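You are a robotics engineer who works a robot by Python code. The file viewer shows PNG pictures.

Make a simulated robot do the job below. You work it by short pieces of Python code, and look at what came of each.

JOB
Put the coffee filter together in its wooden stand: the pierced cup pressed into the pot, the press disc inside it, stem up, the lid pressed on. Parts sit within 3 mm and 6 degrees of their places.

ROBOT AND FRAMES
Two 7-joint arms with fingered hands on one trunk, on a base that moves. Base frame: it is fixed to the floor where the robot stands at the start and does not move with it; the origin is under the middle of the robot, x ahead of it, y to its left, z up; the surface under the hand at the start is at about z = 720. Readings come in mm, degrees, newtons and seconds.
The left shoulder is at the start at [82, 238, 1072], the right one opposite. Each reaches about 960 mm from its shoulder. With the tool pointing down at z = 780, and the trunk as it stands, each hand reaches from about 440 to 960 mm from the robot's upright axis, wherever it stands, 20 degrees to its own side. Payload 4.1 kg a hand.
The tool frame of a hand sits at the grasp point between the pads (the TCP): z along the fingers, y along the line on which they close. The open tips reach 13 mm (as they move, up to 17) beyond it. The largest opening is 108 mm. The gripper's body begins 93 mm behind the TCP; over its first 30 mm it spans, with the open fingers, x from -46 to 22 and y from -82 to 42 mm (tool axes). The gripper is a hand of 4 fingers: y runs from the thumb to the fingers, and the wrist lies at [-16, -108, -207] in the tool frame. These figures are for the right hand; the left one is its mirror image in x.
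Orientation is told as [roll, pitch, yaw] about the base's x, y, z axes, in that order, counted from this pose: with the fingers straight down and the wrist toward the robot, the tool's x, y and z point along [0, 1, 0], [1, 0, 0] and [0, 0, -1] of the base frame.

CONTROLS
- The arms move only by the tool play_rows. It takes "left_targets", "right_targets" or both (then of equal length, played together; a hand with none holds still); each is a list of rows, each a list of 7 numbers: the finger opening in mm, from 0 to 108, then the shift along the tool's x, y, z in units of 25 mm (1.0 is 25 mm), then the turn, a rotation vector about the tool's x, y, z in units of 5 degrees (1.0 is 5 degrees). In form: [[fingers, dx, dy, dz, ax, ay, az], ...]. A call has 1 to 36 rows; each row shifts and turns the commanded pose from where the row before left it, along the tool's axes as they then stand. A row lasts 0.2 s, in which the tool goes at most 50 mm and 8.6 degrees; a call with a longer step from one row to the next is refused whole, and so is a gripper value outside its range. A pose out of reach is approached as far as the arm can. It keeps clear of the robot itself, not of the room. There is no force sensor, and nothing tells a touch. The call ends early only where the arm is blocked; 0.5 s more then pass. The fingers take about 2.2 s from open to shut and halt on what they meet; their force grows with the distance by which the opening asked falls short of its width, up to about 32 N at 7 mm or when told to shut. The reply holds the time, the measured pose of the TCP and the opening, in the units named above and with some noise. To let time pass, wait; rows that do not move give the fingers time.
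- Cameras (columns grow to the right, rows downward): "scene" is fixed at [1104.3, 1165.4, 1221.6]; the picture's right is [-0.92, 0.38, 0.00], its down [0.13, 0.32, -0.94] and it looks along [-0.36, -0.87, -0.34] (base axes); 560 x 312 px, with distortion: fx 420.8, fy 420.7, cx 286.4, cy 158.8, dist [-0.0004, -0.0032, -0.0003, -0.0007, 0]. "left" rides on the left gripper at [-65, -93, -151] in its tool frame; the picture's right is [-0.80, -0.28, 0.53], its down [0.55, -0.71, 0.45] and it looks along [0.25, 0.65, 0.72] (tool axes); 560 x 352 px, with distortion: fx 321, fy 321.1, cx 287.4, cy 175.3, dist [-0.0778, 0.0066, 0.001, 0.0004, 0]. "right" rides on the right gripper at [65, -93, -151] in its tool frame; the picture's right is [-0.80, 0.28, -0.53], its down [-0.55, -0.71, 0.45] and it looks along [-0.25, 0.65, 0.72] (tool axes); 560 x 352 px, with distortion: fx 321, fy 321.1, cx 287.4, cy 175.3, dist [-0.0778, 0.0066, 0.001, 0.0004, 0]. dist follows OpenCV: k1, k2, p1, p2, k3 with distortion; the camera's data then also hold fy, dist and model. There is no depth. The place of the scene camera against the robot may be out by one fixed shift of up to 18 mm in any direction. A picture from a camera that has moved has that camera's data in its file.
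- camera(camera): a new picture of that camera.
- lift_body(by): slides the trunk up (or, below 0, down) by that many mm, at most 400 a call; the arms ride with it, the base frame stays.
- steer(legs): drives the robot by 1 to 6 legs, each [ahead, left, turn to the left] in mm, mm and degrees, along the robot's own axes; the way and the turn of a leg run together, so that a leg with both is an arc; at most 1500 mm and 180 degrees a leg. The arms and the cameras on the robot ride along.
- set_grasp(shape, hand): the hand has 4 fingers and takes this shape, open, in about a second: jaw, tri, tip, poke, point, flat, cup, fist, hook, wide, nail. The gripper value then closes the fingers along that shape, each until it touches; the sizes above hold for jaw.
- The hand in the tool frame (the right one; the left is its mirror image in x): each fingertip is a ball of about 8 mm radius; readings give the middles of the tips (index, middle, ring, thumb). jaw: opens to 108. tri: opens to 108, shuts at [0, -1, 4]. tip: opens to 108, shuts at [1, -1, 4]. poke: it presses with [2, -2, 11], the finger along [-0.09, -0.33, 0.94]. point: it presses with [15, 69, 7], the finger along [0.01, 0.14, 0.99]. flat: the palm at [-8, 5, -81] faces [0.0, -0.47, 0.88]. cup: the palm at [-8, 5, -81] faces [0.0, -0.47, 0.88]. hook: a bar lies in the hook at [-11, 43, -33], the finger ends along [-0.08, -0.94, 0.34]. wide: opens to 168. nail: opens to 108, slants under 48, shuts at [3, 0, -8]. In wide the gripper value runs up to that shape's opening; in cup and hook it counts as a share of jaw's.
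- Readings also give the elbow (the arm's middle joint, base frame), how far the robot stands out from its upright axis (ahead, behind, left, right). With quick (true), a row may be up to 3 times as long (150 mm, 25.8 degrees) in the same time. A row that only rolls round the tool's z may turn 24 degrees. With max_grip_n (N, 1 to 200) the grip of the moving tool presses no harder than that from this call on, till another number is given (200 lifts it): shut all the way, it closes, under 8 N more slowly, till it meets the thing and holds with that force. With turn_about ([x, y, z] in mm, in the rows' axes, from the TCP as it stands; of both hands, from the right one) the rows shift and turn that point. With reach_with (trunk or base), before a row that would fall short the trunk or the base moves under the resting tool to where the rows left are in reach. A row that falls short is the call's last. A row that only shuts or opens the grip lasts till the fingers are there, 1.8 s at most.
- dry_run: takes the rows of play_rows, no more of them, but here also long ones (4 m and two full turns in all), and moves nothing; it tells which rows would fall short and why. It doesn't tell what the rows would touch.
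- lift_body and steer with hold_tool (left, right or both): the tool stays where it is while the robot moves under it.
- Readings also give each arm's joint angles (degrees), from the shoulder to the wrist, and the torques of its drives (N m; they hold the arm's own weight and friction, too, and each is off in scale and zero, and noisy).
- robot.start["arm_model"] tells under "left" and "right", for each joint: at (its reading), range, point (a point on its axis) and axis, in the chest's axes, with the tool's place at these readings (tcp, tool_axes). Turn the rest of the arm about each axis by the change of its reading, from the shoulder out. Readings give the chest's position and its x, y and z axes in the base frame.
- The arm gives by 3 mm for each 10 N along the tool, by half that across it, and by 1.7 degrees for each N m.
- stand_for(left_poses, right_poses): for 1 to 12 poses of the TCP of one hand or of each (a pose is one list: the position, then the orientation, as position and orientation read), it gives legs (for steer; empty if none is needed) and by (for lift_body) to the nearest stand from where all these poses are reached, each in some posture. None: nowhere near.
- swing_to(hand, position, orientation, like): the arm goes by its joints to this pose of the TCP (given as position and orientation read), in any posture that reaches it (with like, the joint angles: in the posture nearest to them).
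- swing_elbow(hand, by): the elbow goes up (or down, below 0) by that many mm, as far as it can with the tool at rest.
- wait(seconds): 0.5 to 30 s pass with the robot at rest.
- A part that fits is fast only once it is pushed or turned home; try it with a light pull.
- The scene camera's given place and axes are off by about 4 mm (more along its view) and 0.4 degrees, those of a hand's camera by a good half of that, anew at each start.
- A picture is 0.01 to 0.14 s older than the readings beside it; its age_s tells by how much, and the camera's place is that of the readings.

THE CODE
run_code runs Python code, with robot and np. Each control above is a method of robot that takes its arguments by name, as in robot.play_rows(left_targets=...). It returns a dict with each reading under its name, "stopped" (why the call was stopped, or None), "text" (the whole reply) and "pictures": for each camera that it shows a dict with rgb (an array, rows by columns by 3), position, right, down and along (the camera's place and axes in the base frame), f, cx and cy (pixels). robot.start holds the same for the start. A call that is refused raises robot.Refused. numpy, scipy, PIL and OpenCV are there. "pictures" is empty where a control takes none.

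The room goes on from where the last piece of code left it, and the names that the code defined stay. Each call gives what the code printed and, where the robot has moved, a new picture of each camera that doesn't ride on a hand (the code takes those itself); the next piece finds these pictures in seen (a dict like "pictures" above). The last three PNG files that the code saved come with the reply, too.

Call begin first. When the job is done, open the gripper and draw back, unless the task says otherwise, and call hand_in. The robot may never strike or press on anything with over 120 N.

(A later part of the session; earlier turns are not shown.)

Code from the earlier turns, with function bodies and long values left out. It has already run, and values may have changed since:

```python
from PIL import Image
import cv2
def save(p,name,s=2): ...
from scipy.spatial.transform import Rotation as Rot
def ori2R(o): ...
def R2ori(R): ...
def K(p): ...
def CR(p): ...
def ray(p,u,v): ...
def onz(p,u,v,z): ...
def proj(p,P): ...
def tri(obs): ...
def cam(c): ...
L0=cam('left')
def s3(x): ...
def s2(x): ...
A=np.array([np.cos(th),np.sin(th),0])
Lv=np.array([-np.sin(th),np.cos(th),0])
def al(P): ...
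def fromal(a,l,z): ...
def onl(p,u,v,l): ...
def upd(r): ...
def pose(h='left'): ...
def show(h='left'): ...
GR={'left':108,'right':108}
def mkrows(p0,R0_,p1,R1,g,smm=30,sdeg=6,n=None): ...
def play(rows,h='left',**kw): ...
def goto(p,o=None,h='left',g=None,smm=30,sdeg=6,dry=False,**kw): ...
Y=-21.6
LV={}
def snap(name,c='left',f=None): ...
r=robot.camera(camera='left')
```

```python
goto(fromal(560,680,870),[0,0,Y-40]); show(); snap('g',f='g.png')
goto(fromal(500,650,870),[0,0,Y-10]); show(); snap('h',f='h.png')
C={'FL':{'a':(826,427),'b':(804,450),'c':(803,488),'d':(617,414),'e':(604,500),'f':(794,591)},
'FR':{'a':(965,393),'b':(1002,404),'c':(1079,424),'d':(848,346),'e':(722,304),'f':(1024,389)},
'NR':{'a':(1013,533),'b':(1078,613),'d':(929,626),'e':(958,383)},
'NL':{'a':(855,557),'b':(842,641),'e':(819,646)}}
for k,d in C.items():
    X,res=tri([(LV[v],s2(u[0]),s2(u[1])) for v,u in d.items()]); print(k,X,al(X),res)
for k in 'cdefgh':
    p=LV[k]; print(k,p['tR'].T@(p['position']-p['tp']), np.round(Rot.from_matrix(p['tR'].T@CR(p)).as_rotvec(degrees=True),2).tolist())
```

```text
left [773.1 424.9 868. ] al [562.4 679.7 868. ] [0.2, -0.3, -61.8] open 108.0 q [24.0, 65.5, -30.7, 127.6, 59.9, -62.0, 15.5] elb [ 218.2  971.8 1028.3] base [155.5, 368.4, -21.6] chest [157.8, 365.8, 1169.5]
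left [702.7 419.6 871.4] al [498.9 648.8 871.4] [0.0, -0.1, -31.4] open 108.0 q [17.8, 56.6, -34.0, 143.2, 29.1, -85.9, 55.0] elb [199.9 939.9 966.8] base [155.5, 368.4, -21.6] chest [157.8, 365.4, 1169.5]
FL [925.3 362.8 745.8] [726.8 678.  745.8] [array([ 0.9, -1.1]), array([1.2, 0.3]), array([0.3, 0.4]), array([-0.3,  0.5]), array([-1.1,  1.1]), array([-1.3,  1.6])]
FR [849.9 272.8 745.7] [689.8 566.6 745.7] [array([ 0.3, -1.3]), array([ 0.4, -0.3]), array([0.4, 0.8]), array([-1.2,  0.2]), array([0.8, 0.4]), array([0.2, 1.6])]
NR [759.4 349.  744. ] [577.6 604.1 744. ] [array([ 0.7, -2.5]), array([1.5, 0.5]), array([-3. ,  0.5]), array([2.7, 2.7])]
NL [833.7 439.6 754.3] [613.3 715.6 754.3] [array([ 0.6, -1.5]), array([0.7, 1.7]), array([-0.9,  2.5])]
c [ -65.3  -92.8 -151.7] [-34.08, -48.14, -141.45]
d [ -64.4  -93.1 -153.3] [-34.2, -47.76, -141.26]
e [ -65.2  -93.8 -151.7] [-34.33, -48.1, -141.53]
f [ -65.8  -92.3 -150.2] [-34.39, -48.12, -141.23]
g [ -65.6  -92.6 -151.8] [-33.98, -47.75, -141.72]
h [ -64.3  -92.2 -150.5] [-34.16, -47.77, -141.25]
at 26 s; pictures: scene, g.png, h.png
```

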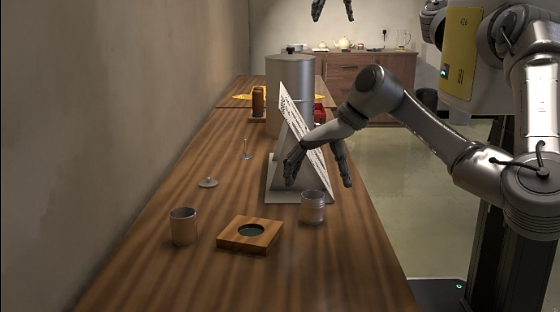

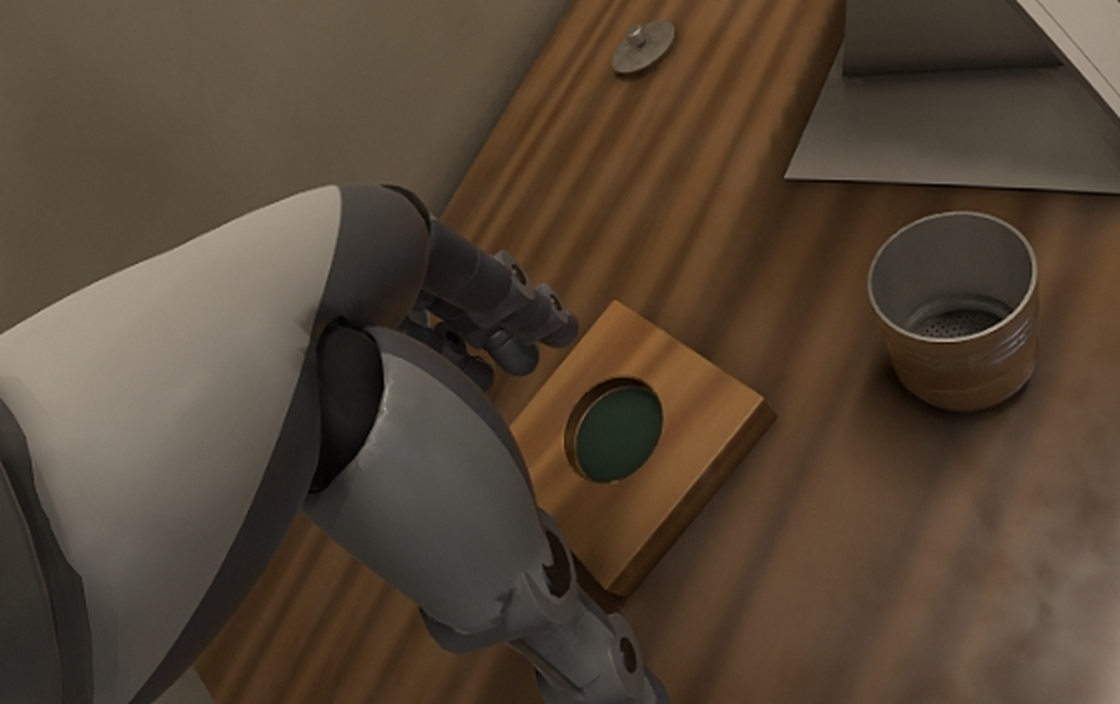

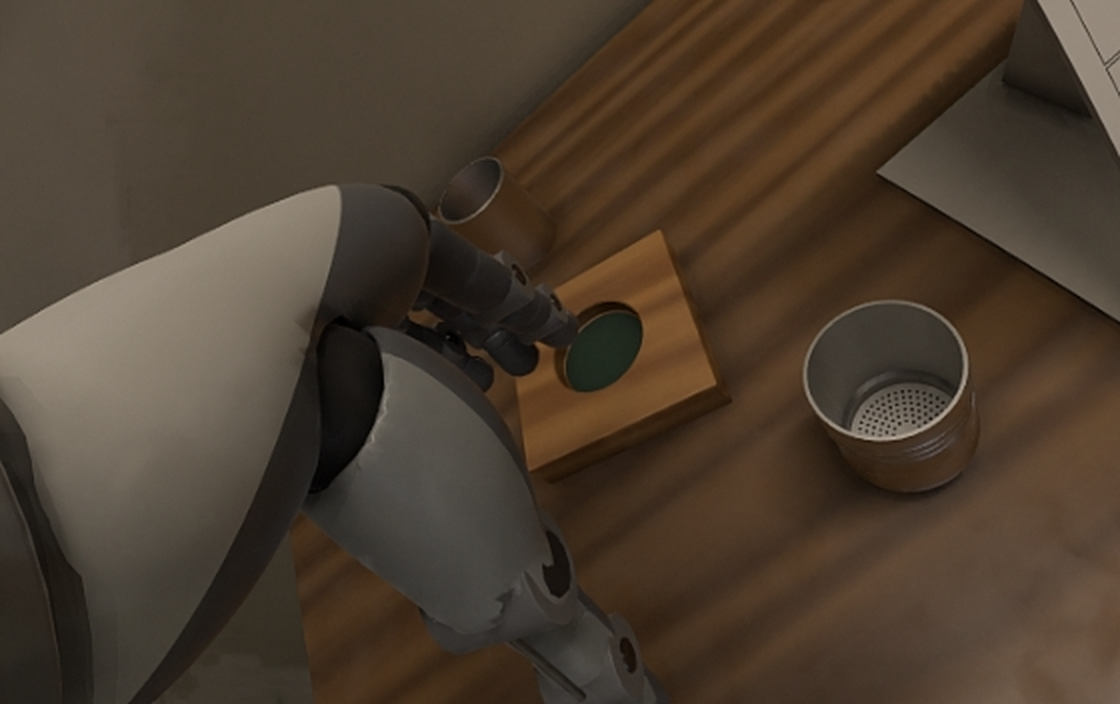

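```python
np.set_printoptions(precision=2,suppress=True)
for i in range(6):
    r=upd(robot.wait(seconds=0.5)); p=cam('left')
    print(r['left_position'],r['left_orientation'],r['left_joint angles'],p['position'],np.round(Rot.from_matrix(CR(p)).as_rotvec(degrees=True),2))
print(robot.camera(camera='left')['text'])
```

```text
[702.9, 419.6, 871.2] [0.2, 0.1, -31.5] [18.0, 56.6, -34.1, 143.2, 29.3, -85.9, 54.9] [ 590.4  412.9 1021.7] [-35.14 133.87 -23.74]
[702.9, 419.6, 871.2] [0.2, 0.1, -31.5] [18.0, 56.6, -34.1, 143.2, 29.3, -85.9, 54.9] [ 590.4  412.9 1021.7] [-35.14 133.88 -23.74]
[702.9, 419.6, 871.2] [0.2, 0.1, -31.5] [17.9, 56.6, -34.1, 143.2, 29.3, -85.9, 54.9] [ 590.4  412.9 1021.7] [-35.14 133.88 -23.74]
[702.9, 419.6, 871.2] [0.2, 0.1, -31.5] [18.0, 56.6, -34.1, 143.2, 29.3, -85.9, 54.9] [ 590.4  412.9 1021.7] [-35.14 133.88 -23.75]
[702.9, 419.6, 871.2] [0.2, 0.1, -31.5] [18.0, 56.6, -34.1, 143.2, 29.3, -85.9, 54.9] [ 590.4  412.9 1021.7] [-35.14 133.88 -23.74]
[702.9, 419.6, 871.2] [0.2, 0.1, -31.5] [18.0, 56.6, -34.1, 143.2, 29.3, -85.9, 54.9] [ 590.4  412.9 1021.7] [-35.14 133.88 -23.75]
taken
at 29 s; pictures: scene
```

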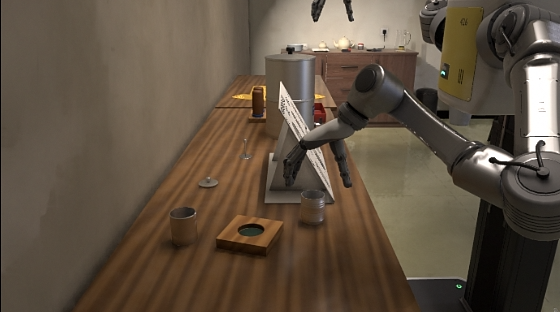

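```python
def snap(name,c='left',f=None):
    upd(robot.wait(seconds=0.5))
    p=cam(c)
    if c!='scene': p['tp'],p['tR']=pose(c)
    LV[name]=p
    if f: save(p,f)
    return p
p=snap('h2'); print(p['tR'].T@(p['position']-p['tp']), np.round(Rot.from_matrix(p['tR'].T@CR(p)).as_rotvec(degrees=True),2).tolist())
C['FR'].update(g=(615,300),h=(660,231)); C['NR'].update(g=(763,398),h=(718,384)); C['NL'].update(g=(607,588),h=(531,469))
C['CB']={'e':(881,152),'g':(785,177),'h':(876,171)}
from PIL import ImageDraw
def tile(items,half=10,z=9,cols=8,gam=0.7):
    W=(2*half+1)*z; rows=(len(items)+cols-1)//cols
    out=Image.new('RGB',(cols*(W+4),rows*(W+4)))
    for i,(p,u,v,t) in enumerate(items):
        M=np.array([[1/z,0,u-(W-1)/2/z],[0,1/z,v-(W-1)/2/z]])
        im=cv2.warpAffine(p['rgb'],M,(W,W),flags=cv2.INTER_CUBIC|cv2.WARP_INVERSE_MAP)
        im=Image.fromarray((255*(im/255.)**gam).astype(np.uint8)); d=ImageDraw.Draw(im); c=(W-1)/2
        d.ellipse([c-2,c-2,c+2,c+2],fill=(0,255,255)); d.text((2,2),t,fill=(255,255,0))
        out.paste(im,((i%cols)*(W+4),(i//cols)*(W+4)))
    return out
tile([(LV[v],s2(u[0]),s2(u[1]),k+v) for k,d in C.items() for v,u in d.items()],cols=7).save('a.png')
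```

```text
[ -63.97  -92.68 -150.56] [-34.04, -48.08, -141.36]
at 30 s; pictures: scene, a.png
```

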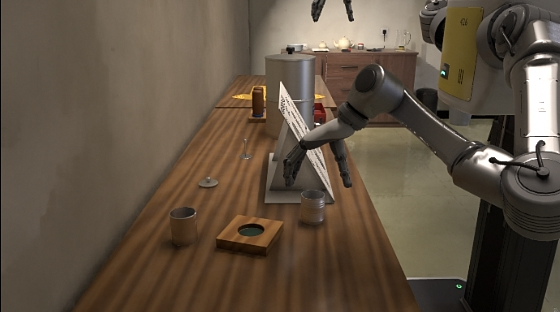

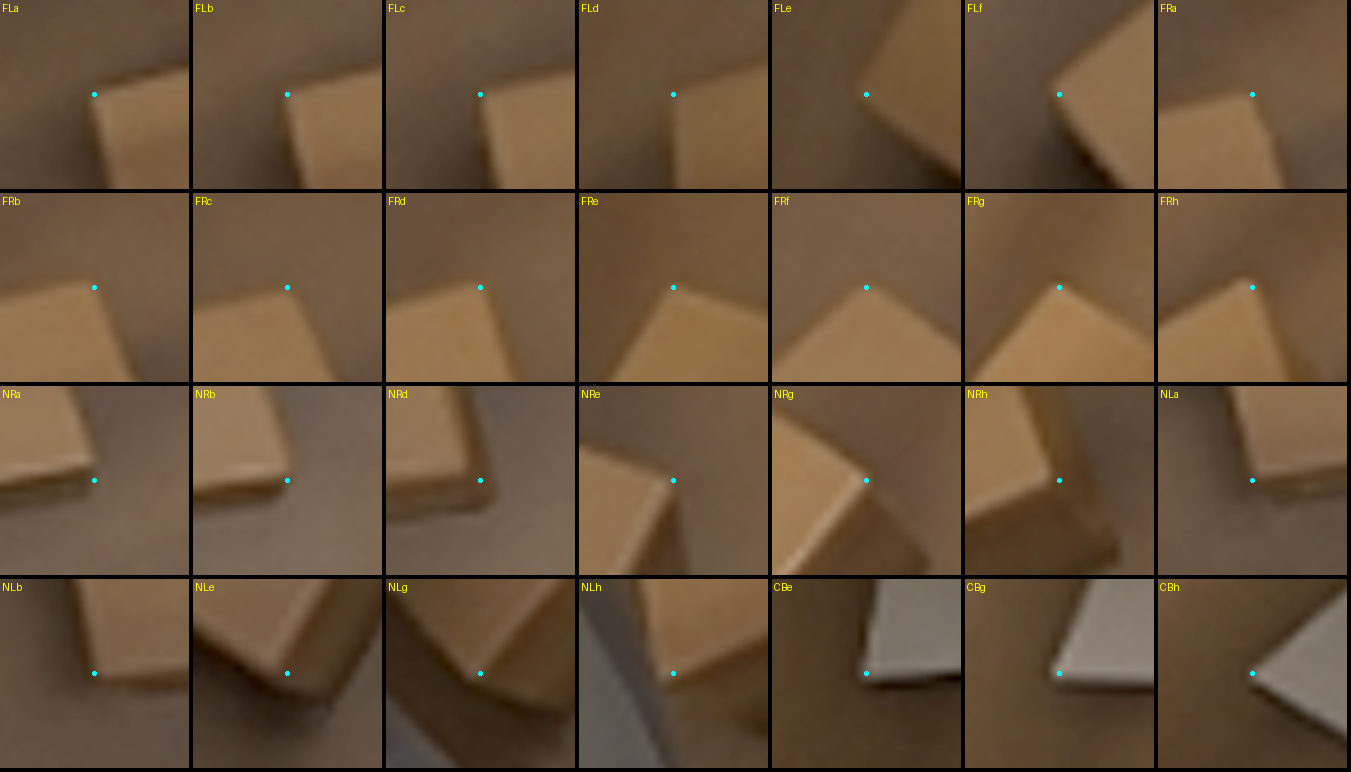

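```python
from scipy.optimize import least_squares
from scipy.ndimage import map_coordinates, gaussian_filter, gaussian_filter1d
adj=dict(FLe=(-.6,0),FLf=(-.9,-.4),FRa=(0,-.3),FRb=(-.2,-.8),FRc=(.2,0),FRd=(0,-.2),FRe=(-.2,-.2),FRf=(0,-.5),FRg=(0,-.5),FRh=(0,-1),NRa=(.2,-1.4),NRb=(.5,-.7),NRd=(-.8,-.7),NRe=(.2,0),NRg=(.4,-.3),NRh=(-.5,0),NLa=(.3,.2),NLb=(.1,.7),NLe=(-1.3,.5),NLg=(-.5,1),NLh=(-.8,1.2),CBe=(-.3,.8),CBg=(-.8,.5),CBh=(-.3,0))
OB=[(k,v,np.array([s2(u[0]),s2(u[1])])+adj.get(k+v,(0,0))) for k,d in C.items() for v,u in d.items()]
def corr(p,m,dv=None):
    q=dict(p); Rc=CR(p); q['position']=p['position']+Rc@m[:3]; Rn=Rc@Rot.from_rotvec(m[3:6],degrees=True).as_matrix()
    if dv is not None:
        q['position']=q['position']+dv[:3]; Rn=Rot.from_rotvec(dv[3:],degrees=True).as_matrix()@Rn
    q['right'],q['down'],q['along']=Rn.T; return q
names=list(C); views=list('abcdefgh')
X0=np.array([tri([(LV[v],*u) for kk,v,u in OB if kk==k])[0] for k in names])
def fit(sp,sr,sm=2.5,smr=.3):
    def f(x):
        m=x[:6]; X=x[6:6+3*len(names)].reshape(-1,3); D=x[6+3*len(names):].reshape(-1,6)
        cs={v:corr(LV[v],m,D[i]) for i,v in enumerate(views)}
        r=[(proj(cs[v],X[names.index(k)])[0]-u)/0.35 for k,v,u in OB]
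        return np.concatenate(r+[m[:3]/sm,m[3:]/smr,(D[:,:3]/sp).ravel(),(D[:,3:]/sr).ravel(),(X[:4,2]-X[:4,2].mean())/.1])
    s=least_squares(f,np.r_[np.zeros(6),X0.ravel(),np.zeros(6*len(views))])
    print('cost',s.cost,'rms px',np.sqrt(np.mean((s.fun[:2*len(OB)]*.35)**2)),'m',s.x[:6]); X=s.x[6:6+3*len(names)].reshape(-1,3); print(np.array([al(x) for x in X])); print([np.linalg.norm(X[i]-X[(i+1)%4]) for i in range(4)]); return s
s=fit(1e-3,1e-3); print((s.fun[:2*len(OB)]*.35).reshape(-1,2).T)
s=fit(.5,.15); print(s.x[21:].reshape(-1,6))
```

```text
cost 62.312266896941864 rms px 0.5140886286524878 m [ 0.67  2.2  -1.39  0.28  0.3  -0.09]
[[726.95 676.38 740.76]
 [689.27 562.95 740.76]
 [576.33 601.02 740.7 ]
 [614.2  714.29 740.67]
 [627.92 452.36 718.72]]
[np.float64(119.52204113790333), np.float64(119.18307236040371), np.float64(119.43843051477529), np.float64(118.95267264806276)]
[[-0.27  0.49  0.08  0.81 -0.15 -0.9  -0.36  0.34 -0.12  0.53  1.23 -1.24
  -0.34 -0.   -0.22  0.68 -0.55  0.98 -0.29 -0.01 -0.24  0.87  0.59 -0.92
  -0.84  0.24 -0.48  0.23]
 [-0.16  0.72  0.04  0.81  0.08 -0.44 -0.31  0.64  0.12  0.43 -0.32 -0.19
  -0.04 -0.24 -0.8   0.38 -0.63  0.05  0.44 -0.26 -0.66  0.32 -0.2   0.05
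   0.09  0.05  0.03 -0.01]]
cost 13.894554604092361 rms px 0.1969453061809974 m [ 2.11  0.   -1.51  0.08  0.14  0.03]
[[726.69 675.3  741.77]
 [689.16 562.32 741.76]
 [576.13 600.06 741.77]
 [613.79 713.18 741.75]
 [626.99 453.05 720.65]]
[np.float64(119.0476136108636), np.float64(119.16309293937735), np.float64(119.22007484162587), np.float64(119.08680692221644)]
[[ 0.03 -0.18 -0.   -0.16 -0.02  0.02]
 [-0.21 -0.09 -0.15 -0.05  0.15  0.06]
 [-0.08  0.   -0.11  0.01  0.05 -0.02]
 [ 0.29  0.1  -0.54  0.03  0.1  -0.02]
 [-0.23  0.05  0.35 -0.01 -0.01 -0.09]
 [ 0.27 -0.03 -0.04 -0.   -0.12  0.02]
 [ 0.1   0.13  0.2  -0.02 -0.12 -0.01]
 [-0.18  0.02  0.28  0.02 -0.06 -0.  ]]
at 30 s; pictures: none, as the robot has not moved
```

```python
MNT=s.x[:6].copy(); DV={v:s.x[21:].reshape(-1,6)[i] for i,v in enumerate(views)}
CV={v:corr(LV[v],MNT,DV[v]) for v in views}
STC=s.x[6:21].reshape(-1,3)
def circ(c,r,n=72,t=None,nrm=None):
    if t is None: t=np.linspace(0,2*np.pi,n,endpoint=False)
    e1,e2=A,Lv
    if nrm is not None:
        nrm=nrm/np.linalg.norm(nrm); e1=A-nrm*(A@nrm); e1/=np.linalg.norm(e1); e2=np.cross(nrm,e1)
    return np.array(c)+r*(np.outer(np.cos(t),e1)+np.outer(np.sin(t),e2))
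def edgepts(p,c,r,mode='ridge',w=4,n=72,ch=None,thr=0,t=None,nrm=None):
    if t is None: t=np.linspace(0,2*np.pi,n,endpoint=False)
    U=proj(p,circ(c,r,t=t,nrm=nrm)); T=proj(p,circ(c,r,t=t+.01,nrm=nrm))-U; N=np.c_[T[:,1],-T[:,0]]; N/=np.linalg.norm(N,axis=1)[:,None]
    if np.mean(np.sum(N*(U-proj(p,c)[0]),1))<0: N=-N
    g=p['rgb'].astype(float); g=g.mean(2) if ch is None else g@np.array(ch,float)
    ss=np.arange(-w-3,w+3.01,.1); out=[]
    for u,nn in zip(U,N):
        if not(3<u[0]<g.shape[1]-4 and 3<u[1]<g.shape[0]-4): continue
        tt=np.array([-nn[1],nn[0]])
        pr=np.mean([map_coordinates(g,[u[1]+ss*nn[1]+k*tt[1],u[0]+ss*nn[0]+k*tt[0]],order=1,mode='nearest') for k in(-1,0,1)],0)
        if mode=='ridge': d=-gaussian_filter1d(pr,8,order=2,truncate=6)*100
        elif mode=='up': d=gaussian_filter1d(pr,5,order=1)*10
        else: d=-gaussian_filter1d(pr,5,order=1)*10
        d[np.abs(ss)>w]=-1e9; i=np.argmax(d)
        if d[i]>thr and abs(ss[i])<w-.15: out.append(u+ss[i]*nn)
    return np.array(out).reshape(-1,2)
def cdist(p,pts,c,r,nrm=None):
    U=proj(p,circ(c,r,180,nrm=nrm)); d=np.linalg.norm(pts[:,None]-U[None],axis=2); i=d.argmin(1)
    T=U[(i+1)%180]-U[i-1]; T/=np.linalg.norm(T,axis=1)[:,None]; e=pts-U[i]
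    return e[:,0]*T[:,1]-e[:,1]*T[:,0]
def fitcirc(ps,c,r,mode='ridge',ws=(6,3,2),fixz=False,fixr=False,verbose=True,**kw):
    x=np.r_[c,r].astype(float); z0,r0=x[2],x[3]
    for w in ws:
        P=[edgepts(p,x[:3],x[3],mode,w,**kw) for p in ps]
        def f(x): return np.concatenate([cdist(p,q,x[:3],x[3]) for p,q in zip(ps,P) if len(q)]+[[(x[2]-z0)*(100 if fixz else 0),(x[3]-r0)*(100 if fixr else 0)]])
        so=least_squares(f,x,loss='soft_l1',f_scale=.3,diff_step=1e-5); x=so.x
    if verbose: print('al',al(x[:3]),'r',round(x[3],2),'n',[len(q) for q in P],'med',np.round(np.median(np.abs(so.fun)),2))
    return x[:3],x[3],P
def zoom(p,c,half=60,z=5,curves=(),pts=None,gam=.7):
    u,v=proj(p,c)[0] if len(c)==3 else c; W=int(2*half*z); o=np.array([u,v])-(W-1)/2/z
    M=np.array([[1/z,0,o[0]],[0,1/z,o[1]]])
    im=cv2.warpAffine(p['rgb'],M,(W,W),flags=cv2.INTER_CUBIC|cv2.WARP_INVERSE_MAP)
    im=Image.fromarray((255*(im/255.)**gam).astype(np.uint8)); d=ImageDraw.Draw(im)
    cols=[(0,255,255),(255,0,255),(0,255,0),(255,255,0),(255,80,80),(80,120,255)]
    for j,cu in enumerate(curves):
        for q in (proj(p,cu)-o)*z: d.ellipse([q[0]-1,q[1]-1,q[0]+1,q[1]+1],fill=cols[j%6])
    if pts is not None:
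        for q in (pts-o)*z: d.ellipse([q[0]-1,q[1]-1,q[0]+1,q[1]+1],fill=(255,0,0))
    d.text((2,2),'o=%.1f,%.1f z=%g'%(o[0],o[1],z),fill=(255,255,0))
    return im
def sheet(ims,cols=3,f='a.png'):
    W=max(i.width for i in ims);H=max(i.height for i in ims);out=Image.new('RGB',(W*min(cols,len(ims)),H*((len(ims)+cols-1)//cols)))
    for i,im in enumerate(ims): out.paste(im,(W*(i%cols),H*(i//cols)))
    out.save(f)
pc,res=tri([(CV['b'],s2(779),s2(307)),(CV['c'],s2(767),s2(293)),(CV['d'],s2(589),s2(238)),(CV['f'],s2(655),s2(395))]); print(al(pc),res)
cc,res=tri([(CV['g'],s2(952),s2(276)),(CV['h'],s2(886),s2(370)),(corr(L0,MNT),s2(694),s2(389))]); print(al(cc),res)
pc,pr,P=fitcirc([CV[v] for v in 'abcdf'],pc,27,thr=2)
cc,cr,P2=fitcirc([CV['g'],CV['h'],corr(L0,MNT)],cc,30,thr=2)
hc=STC[:4].mean(0); print(al(hc))
sheet([zoom(CV[v],pc-[0,0,25],55,4,[circ(pc,pr,36),circ([pc[0],pc[1],720],pr,36)]) for v in 'cdf']+[zoom(CV[v],cc-[0,0,25],55,4,[circ(cc,cr,36),circ([cc[0],cc[1],720],cr,36)]) for v in 'gh']+[zoom(CV[v],hc,55,4,[circ(hc,29.5,36),circ(hc-[0,0,12],28,36)]) for v in 'cdeg'])
```

```text
[804.36 637.22 784.78] [array([-0.2, -0.1]), array([0.2, 0.6]), array([-0. ,  0.1]), array([-0.3, -0.8])]
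[502.76 549.37 787.45] [array([-1.2, -0.5]), array([-0.1, -0.7]), array([-0.1,  1.1])]
al [804.49 637.8  787.18] r 28.48 n [72, 72, 72, 72, 72] med 0.2
al [503.33 550.4  790.03] r 28.12 n [72, 72, 72] med 0.3
[651.45 637.72 741.76]
at 30 s; pictures: a.png
```

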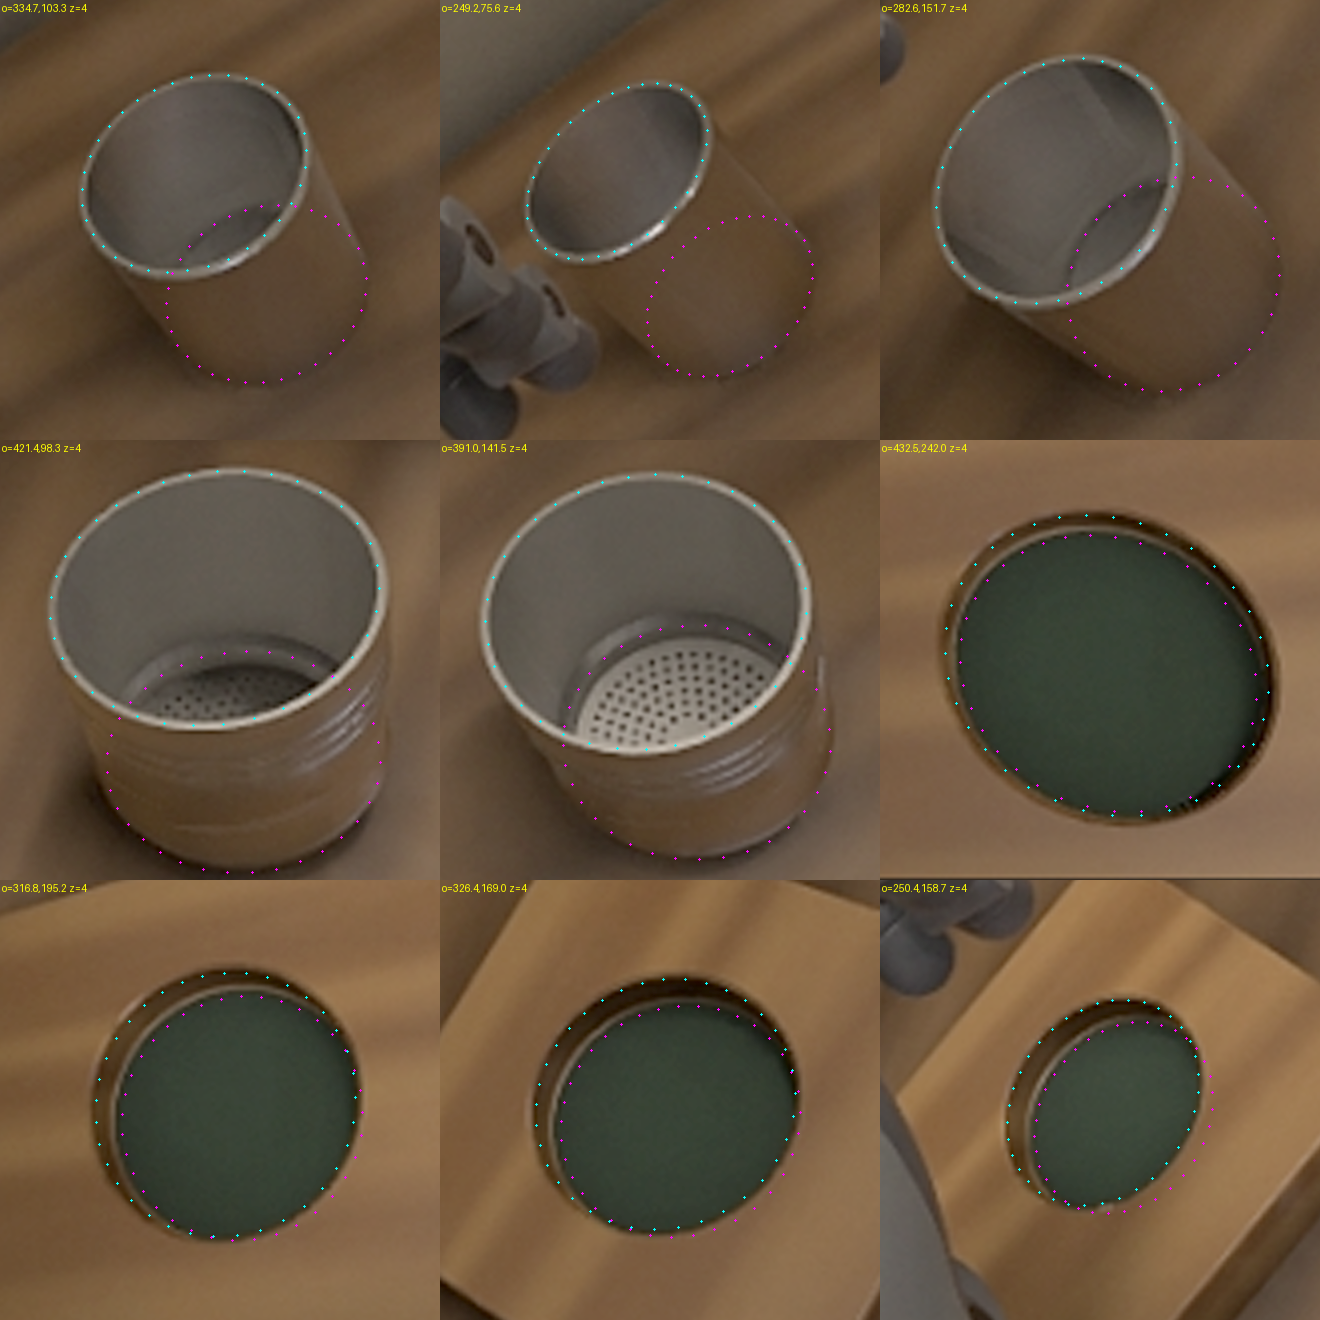

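```python
hc2,hr,P=fitcirc([CV[v] for v in 'bcdeg'],hc,30.7,mode='up',ws=(1.5,1.2),ch=(1,0,0),thr=3)
goto(fromal(804.5,637.8,860),[0,0,Y-25]); show()
r=upd(robot.set_grasp(shape='tri',hand='left')); print(r['left_fingertips'],r['left_opening'])
for g in (80,56):
    r=play([[g,0,0,0,0,0,0]]); print(r['left_fingertips'],r['left_opening'])
snap('i',f='b.png')
r=play([[82,0,0,0,0,0,0]]); GR['left']=82; print(r['left_fingertips'],r['left_opening'])
snap('j',f='c.png')
```

```text
al [651.41 637.8  742.03] r 30.63 n [72, 65, 71, 71, 71] med 0.19
left [982.9 297.  858.8] al [804.54 637.97 858.8 ] [-0.2, 0.3, -46.2] open 108.0 q [52.1, 39.7, -40.6, 79.0, 53.9, -63.3, 13.1] elb [ 394.46  818.59 1023.4 ] base [155.5, 368.4, -21.6] chest [158.0, 366.2, 1168.7]
[[-10.4, 60.6, 3.7], [10.7, 62.1, 4.0], [27.1, -7.8, -53.3], [7.3, -60.8, 1.8]] 105.7
[[-9.3, 47.2, 4.1], [10.2, 48.0, 3.5], [27.4, -7.4, -58.6], [5.4, -46.8, 2.5]] 80.1
[[-9.6, 35.2, 5.2], [10.0, 34.1, 4.3], [27.4, -7.4, -58.6], [2.9, -36.5, 3.1]] 54.9
[[-8.6, 48.1, 4.1], [8.8, 48.4, 3.8], [27.4, -7.4, -58.6], [5.1, -47.8, 3.4]] 80.8
at 38 s; pictures: scene, b.png, c.png
```

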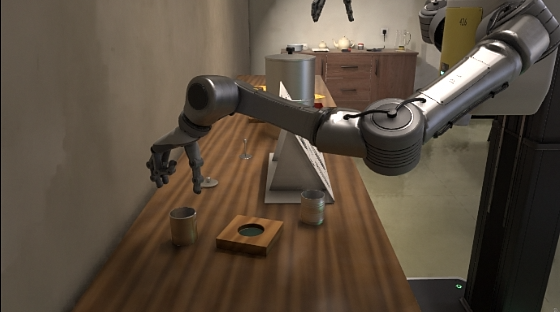

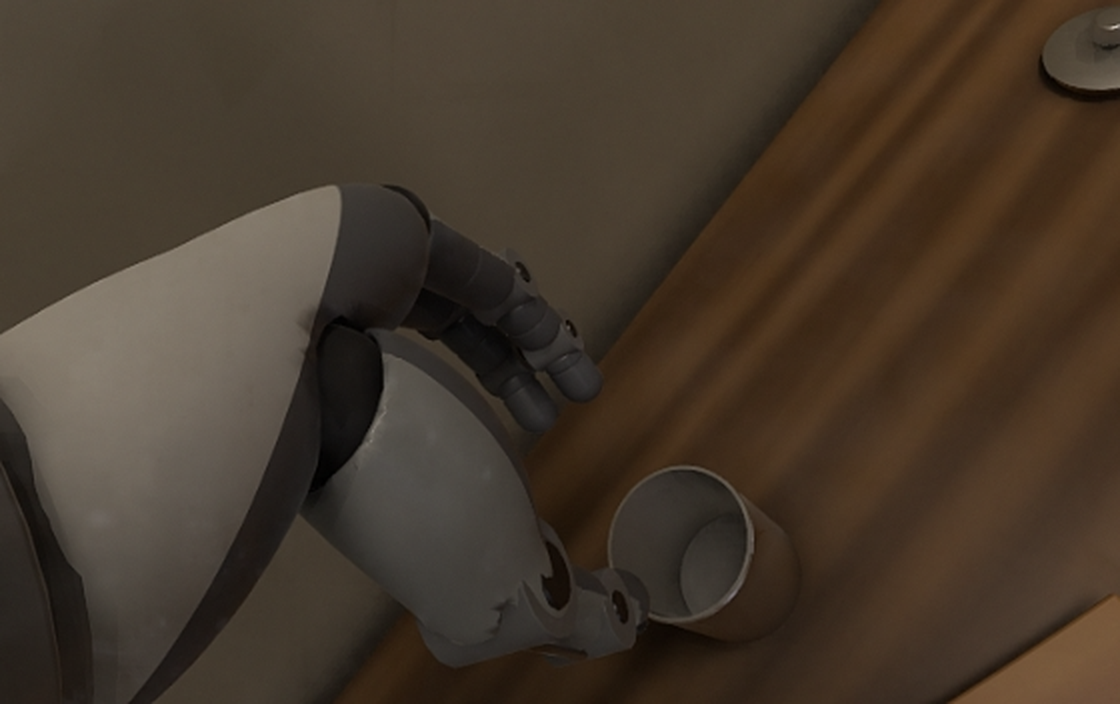

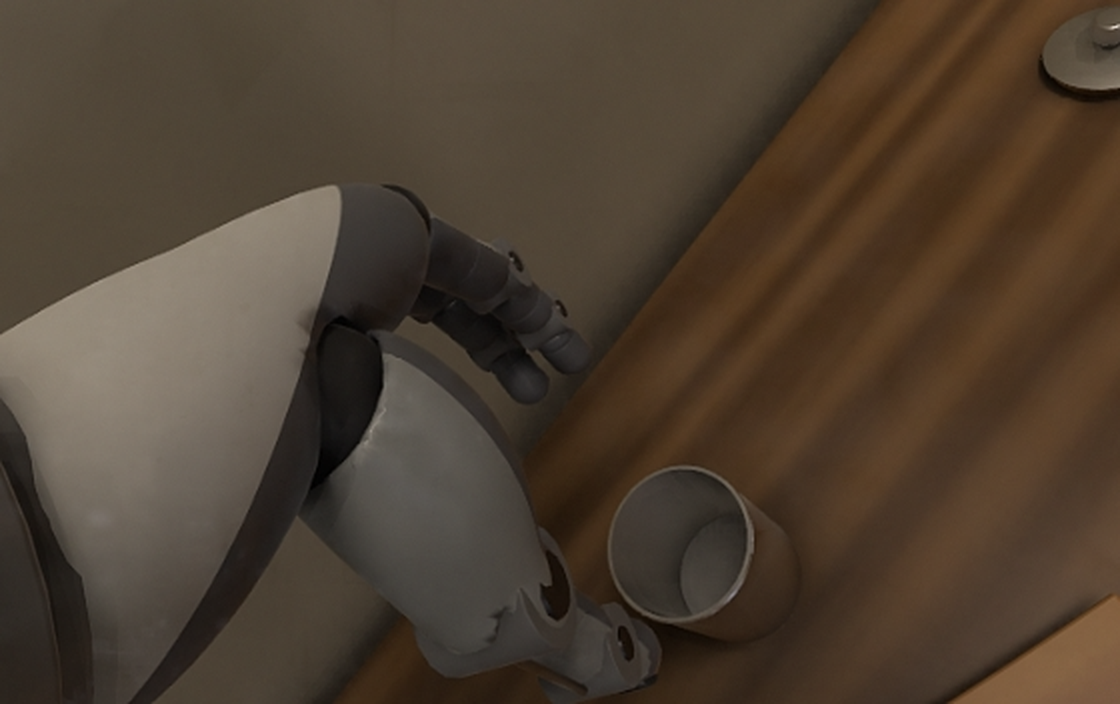

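```python
def camintool():
    ks=[k for k in LV if 'tp' in LV[k] and LV[k].get('hand','left')=='left']
    t=np.mean([LV[k]['tR'].T@(LV[k]['position']-LV[k]['tp']) for k in ks],0)
    R=Rot.from_matrix([LV[k]['tR'].T@CR(LV[k]) for k in ks]).mean().as_matrix()
    return t,R
CT,CRt=camintool(); print(CT,Rot.from_matrix(CRt).as_rotvec(degrees=True), CRt.T)
def toolfromcam(p):
    R=CR(p)@CRt.T; return p['position']-R@CT,R
CMD={}
p1,R1=toolfromcam(LV['j']); p2,R2=pose()
CMD['left']=[(p1+p2)/2,Rot.from_matrix([R1,R2]).mean().as_matrix()]
ERR=[]
def mv(p=None,o=None,g=None,h='left',smm=20,sdeg=5,d=None,quiet=False,n=None,**kw):
    p0,Rc=CMD[h]; R1=Rc if o is None else (ori2R(o) if np.ndim(o)==1 else o)
    p=p0.copy() if p is None else np.array(p,float)
    if d is not None: p=p+fromal(*d)
    if g is None: g=GR[h]
    GR[h]=g
    r=play(mkrows(p0,Rc,p,R1,g,smm,sdeg,n),h,**kw)
    CMD[h]=[p,R1]
    pm,Rm=pose(h); e=np.r_[al(pm-p),al(Rot.from_matrix(Rm@R1.T).as_rotvec(degrees=True))]; ERR.append(e)
    if not quiet: print('cmd',al(p),'err',e,'open',r[h+'_opening'])
    return r
def look(name,f=None,h='left'):
    p=snap(name,h,f); p['hand']=h
    if h=='left':
        pm,Rm=toolfromcam(p); pp,R1=CMD[h]; p['cmd']=(pp.copy(),R1.copy())
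        print(' camerr',np.r_[al(pm-pp),al(Rot.from_matrix(Rm@R1.T).as_rotvec(degrees=True))])
        CV[name]=corr(p,MNT); return CV[name]
    return p
fitcirc([corr(LV['j'],MNT)],pc,pr,fixr=True,thr=2)
YP=Y-25; Rg=ori2R([0,0,YP])
gp=pc-Rg@np.array([1.0,-1,0])
mv([gp[0],gp[1],820],Rg); v=look('k'); fitcirc([v],pc,pr,fixr=True,thr=2,ws=(3,2))
mv([gp[0],gp[1],773],Rg,smm=12); v=look('l','b.png'); fitcirc([v],pc,pr,fixr=True,thr=2,ws=(3,2))
zoom(v,pc,100,4,[circ(pc,pr)]).save('a.png')
```

```text
[ -64.68  -93.17 -151.58] [ -34.19  -47.96 -141.35] [[-0.8  -0.28  0.53]
 [ 0.55 -0.71  0.45]
 [ 0.25  0.65  0.72]]
al [803.54 639.49 787.3 ] r 28.48 n [72] med 0.09
cmd [804.97 636.47 820.  ] err [-0.25  0.5   0.4  -0.13 -0.05 -0.1 ] open 81.0
 camerr [ 0.29  0.02  0.43 -0.05 -0.32 -0.08]
al [805.19 638.36 786.24] r 28.48 n [69] med 0.11
cmd [804.97 636.47 773.  ] err [ 0.24  0.37  1.2  -0.13 -0.05 -0.2 ] open 81.0
 camerr [ 0.23 -1.39  1.61 -0.04 -0.26 -0.12]
al [801.93 637.55 791.57] r 28.48 n [43] med 0.33
at 41 s; pictures: scene, b.png, a.png
```

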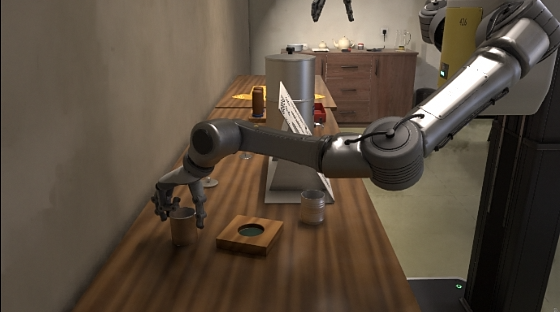

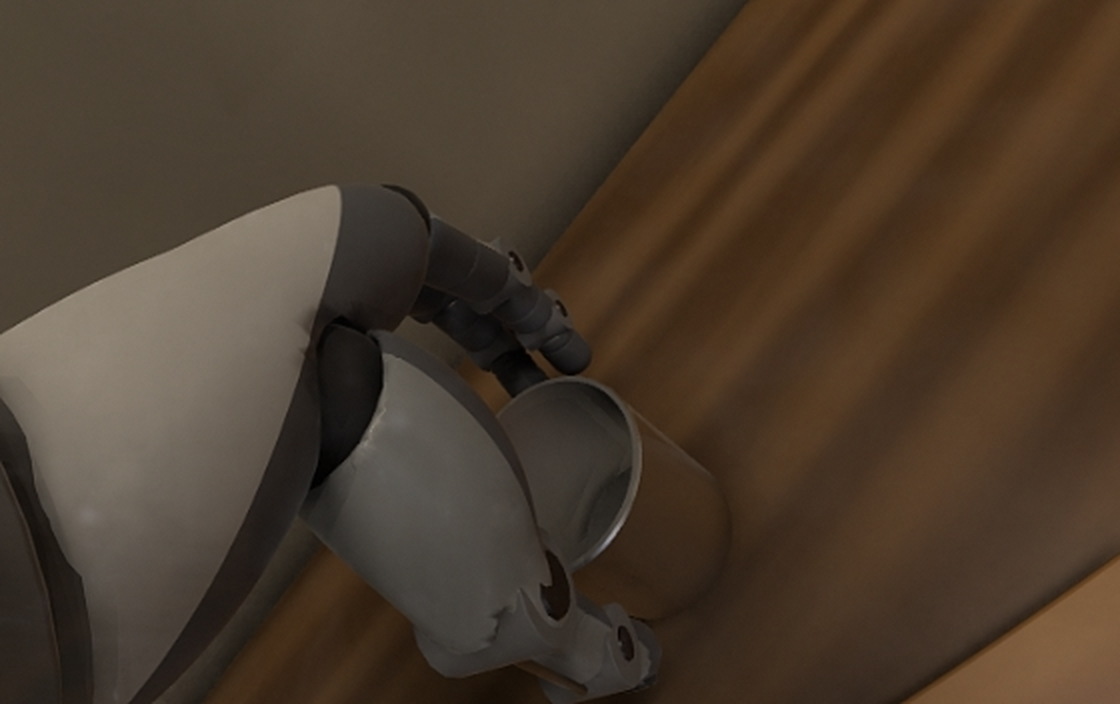

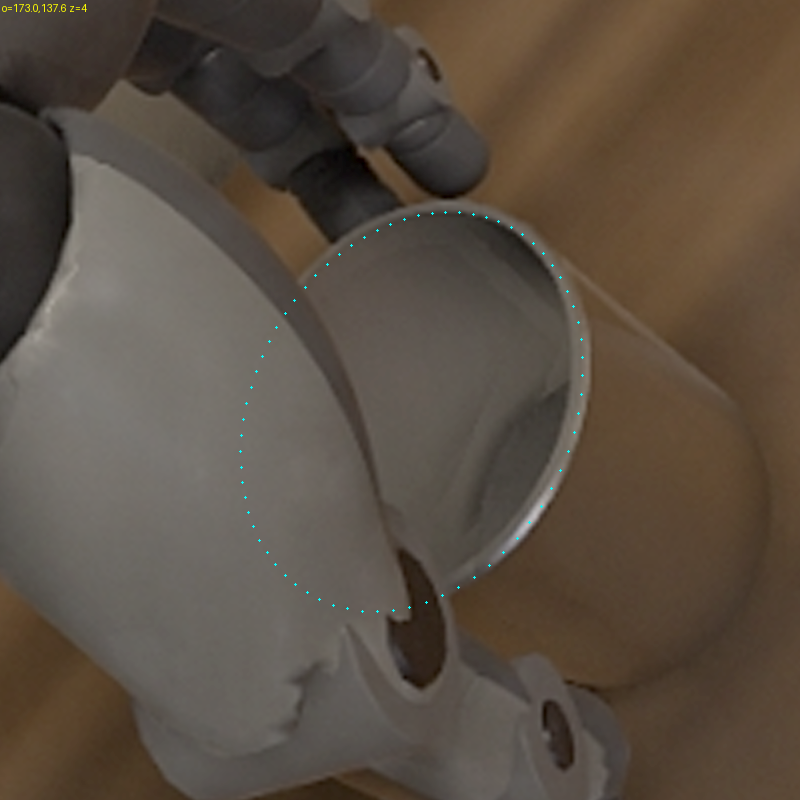

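```python
r=mv(g=66); r=mv(g=0,max_grip_n=15); print(r['left_fingertips'])
v=look('m'); 
mv(d=(0,0,10),smm=5); r=mv(d=(0,0,40),smm=12); print(r['left_fingertips'])
v2=look('n','b.png')
up=np.array([0,0,50.])
sheet([zoom(v,pc-[0,0,20],90,4,[circ(pc,pr),circ(pc-[0,0,67],28.5)]),zoom(v2,pc+up-[0,0,20],90,4,[circ(pc+up,pr),circ(pc+up-[0,0,67],28.5)])])
```

```text
cmd [804.97 636.47 773.  ] err [ 0.03 -0.47 -0.3  -0.08 -0.18 -0.1 ] open 66.0
cmd [804.97 636.47 773.  ] err [ 0.03 -0.47 -0.2  -0.13 -0.05 -0.1 ] open 53.5
[[-10.2, 33.8, 4.2], [9.1, 34.8, 3.9], [26.6, -6.4, -62.6], [3.0, -34.9, 2.6]]
 camerr [ 0.31 -1.34  1.59 -0.03 -0.25 -0.12]
cmd [804.97 636.47 783.  ] err [-0.79 -0.04 -0.2  -0.04 -0.09 -0.1 ] open 51.7
cmd [804.97 636.47 823.  ] err [ 0.83 -0.04  0.2  -0.08 -0.18 -0.1 ] open 51.7
[[-10.2, 33.8, 4.2], [8.5, 33.2, 4.2], [26.8, -6.2, -71.4], [3.0, -34.9, 2.6]]
 camerr [ 1.5  -0.73  0.97  0.   -0.28 -0.08]
at 47 s; pictures: scene, b.png, a.png
```

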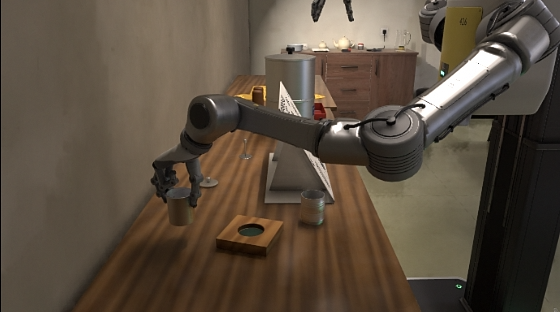

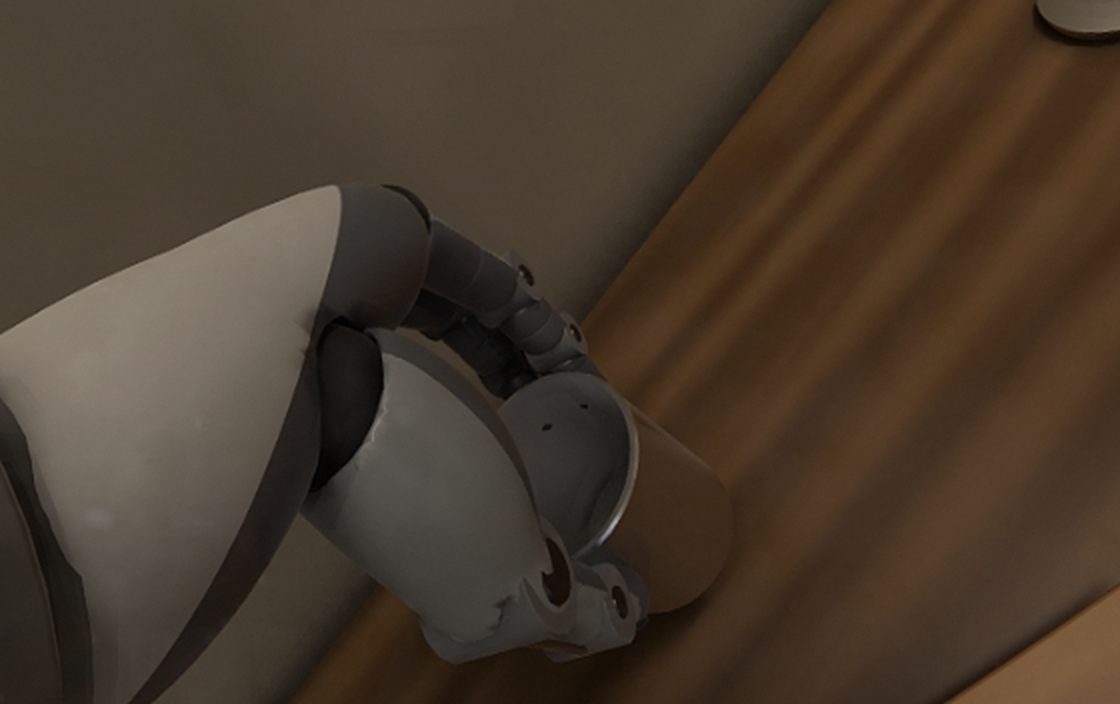

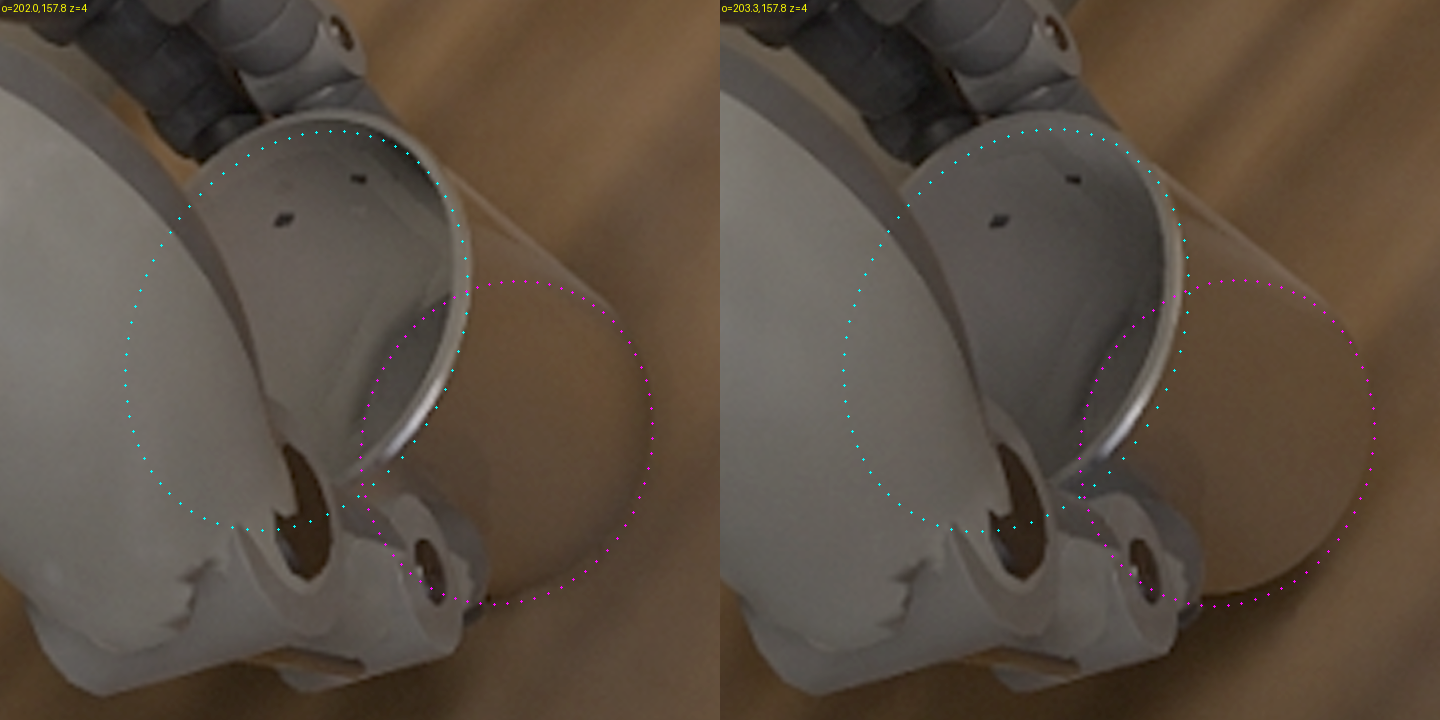

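```python
HC=hc2.copy()
t_vis=np.radians(np.arange(0,360,3))
def vis_t(p,c,r,poly):
    U=proj(p,circ(c,r,t=t_vis)); return t_vis[[cv2.pointPolygonTest(np.array(poly,np.float32),(float(u[0]),float(u[1])),False)>0 for u in U]]
POLY=[(252,150),(252,200),(275,235),(300,268),(330,268),(330,150)]
c_,r_,P=fitcirc([v2],pc+up+Rg@np.array([0,2,0]),pr,fixr=True,fixz=True,thr=1,ws=(3,2),t=vis_t(v2,pc+up,pr,POLY))
print('in tool',Rg.T@(c_-CMD['left'][0]))
off=c_-CMD['left'][0]
mv([HC[0]-off[0],HC[1]-off[1],823],smm=25)
mv(d=(0,0,-22),smm=8)
v3=look('o','b.png'); c0=CMD['left'][0]+off
sheet([zoom(v3,c0-[0,0,35],90,6,[circ(c0,pr),circ(c0-[0,0,67],28.5),circ(HC,hr)]),zoom(v3,c0-[0,0,35],90,6)])
```

```text
al [807.49 636.71 837.18] r 28.48 n [49] med 0.16
in tool [  1.28   2.18 -14.18]
cmd [648.9  637.56 823.  ] err [ 1.22  0.36 -1.1   0.05 -0.36 -0.1 ] open 51.2
cmd [648.9  637.56 801.  ] err [-0.11  0.48 -0.5   0.    0.   -0.1 ] open 51.2
 camerr [-0.43 -0.75 -0.31 -0.1  -0.21 -0.17]
at 50 s; pictures: scene, b.png
```

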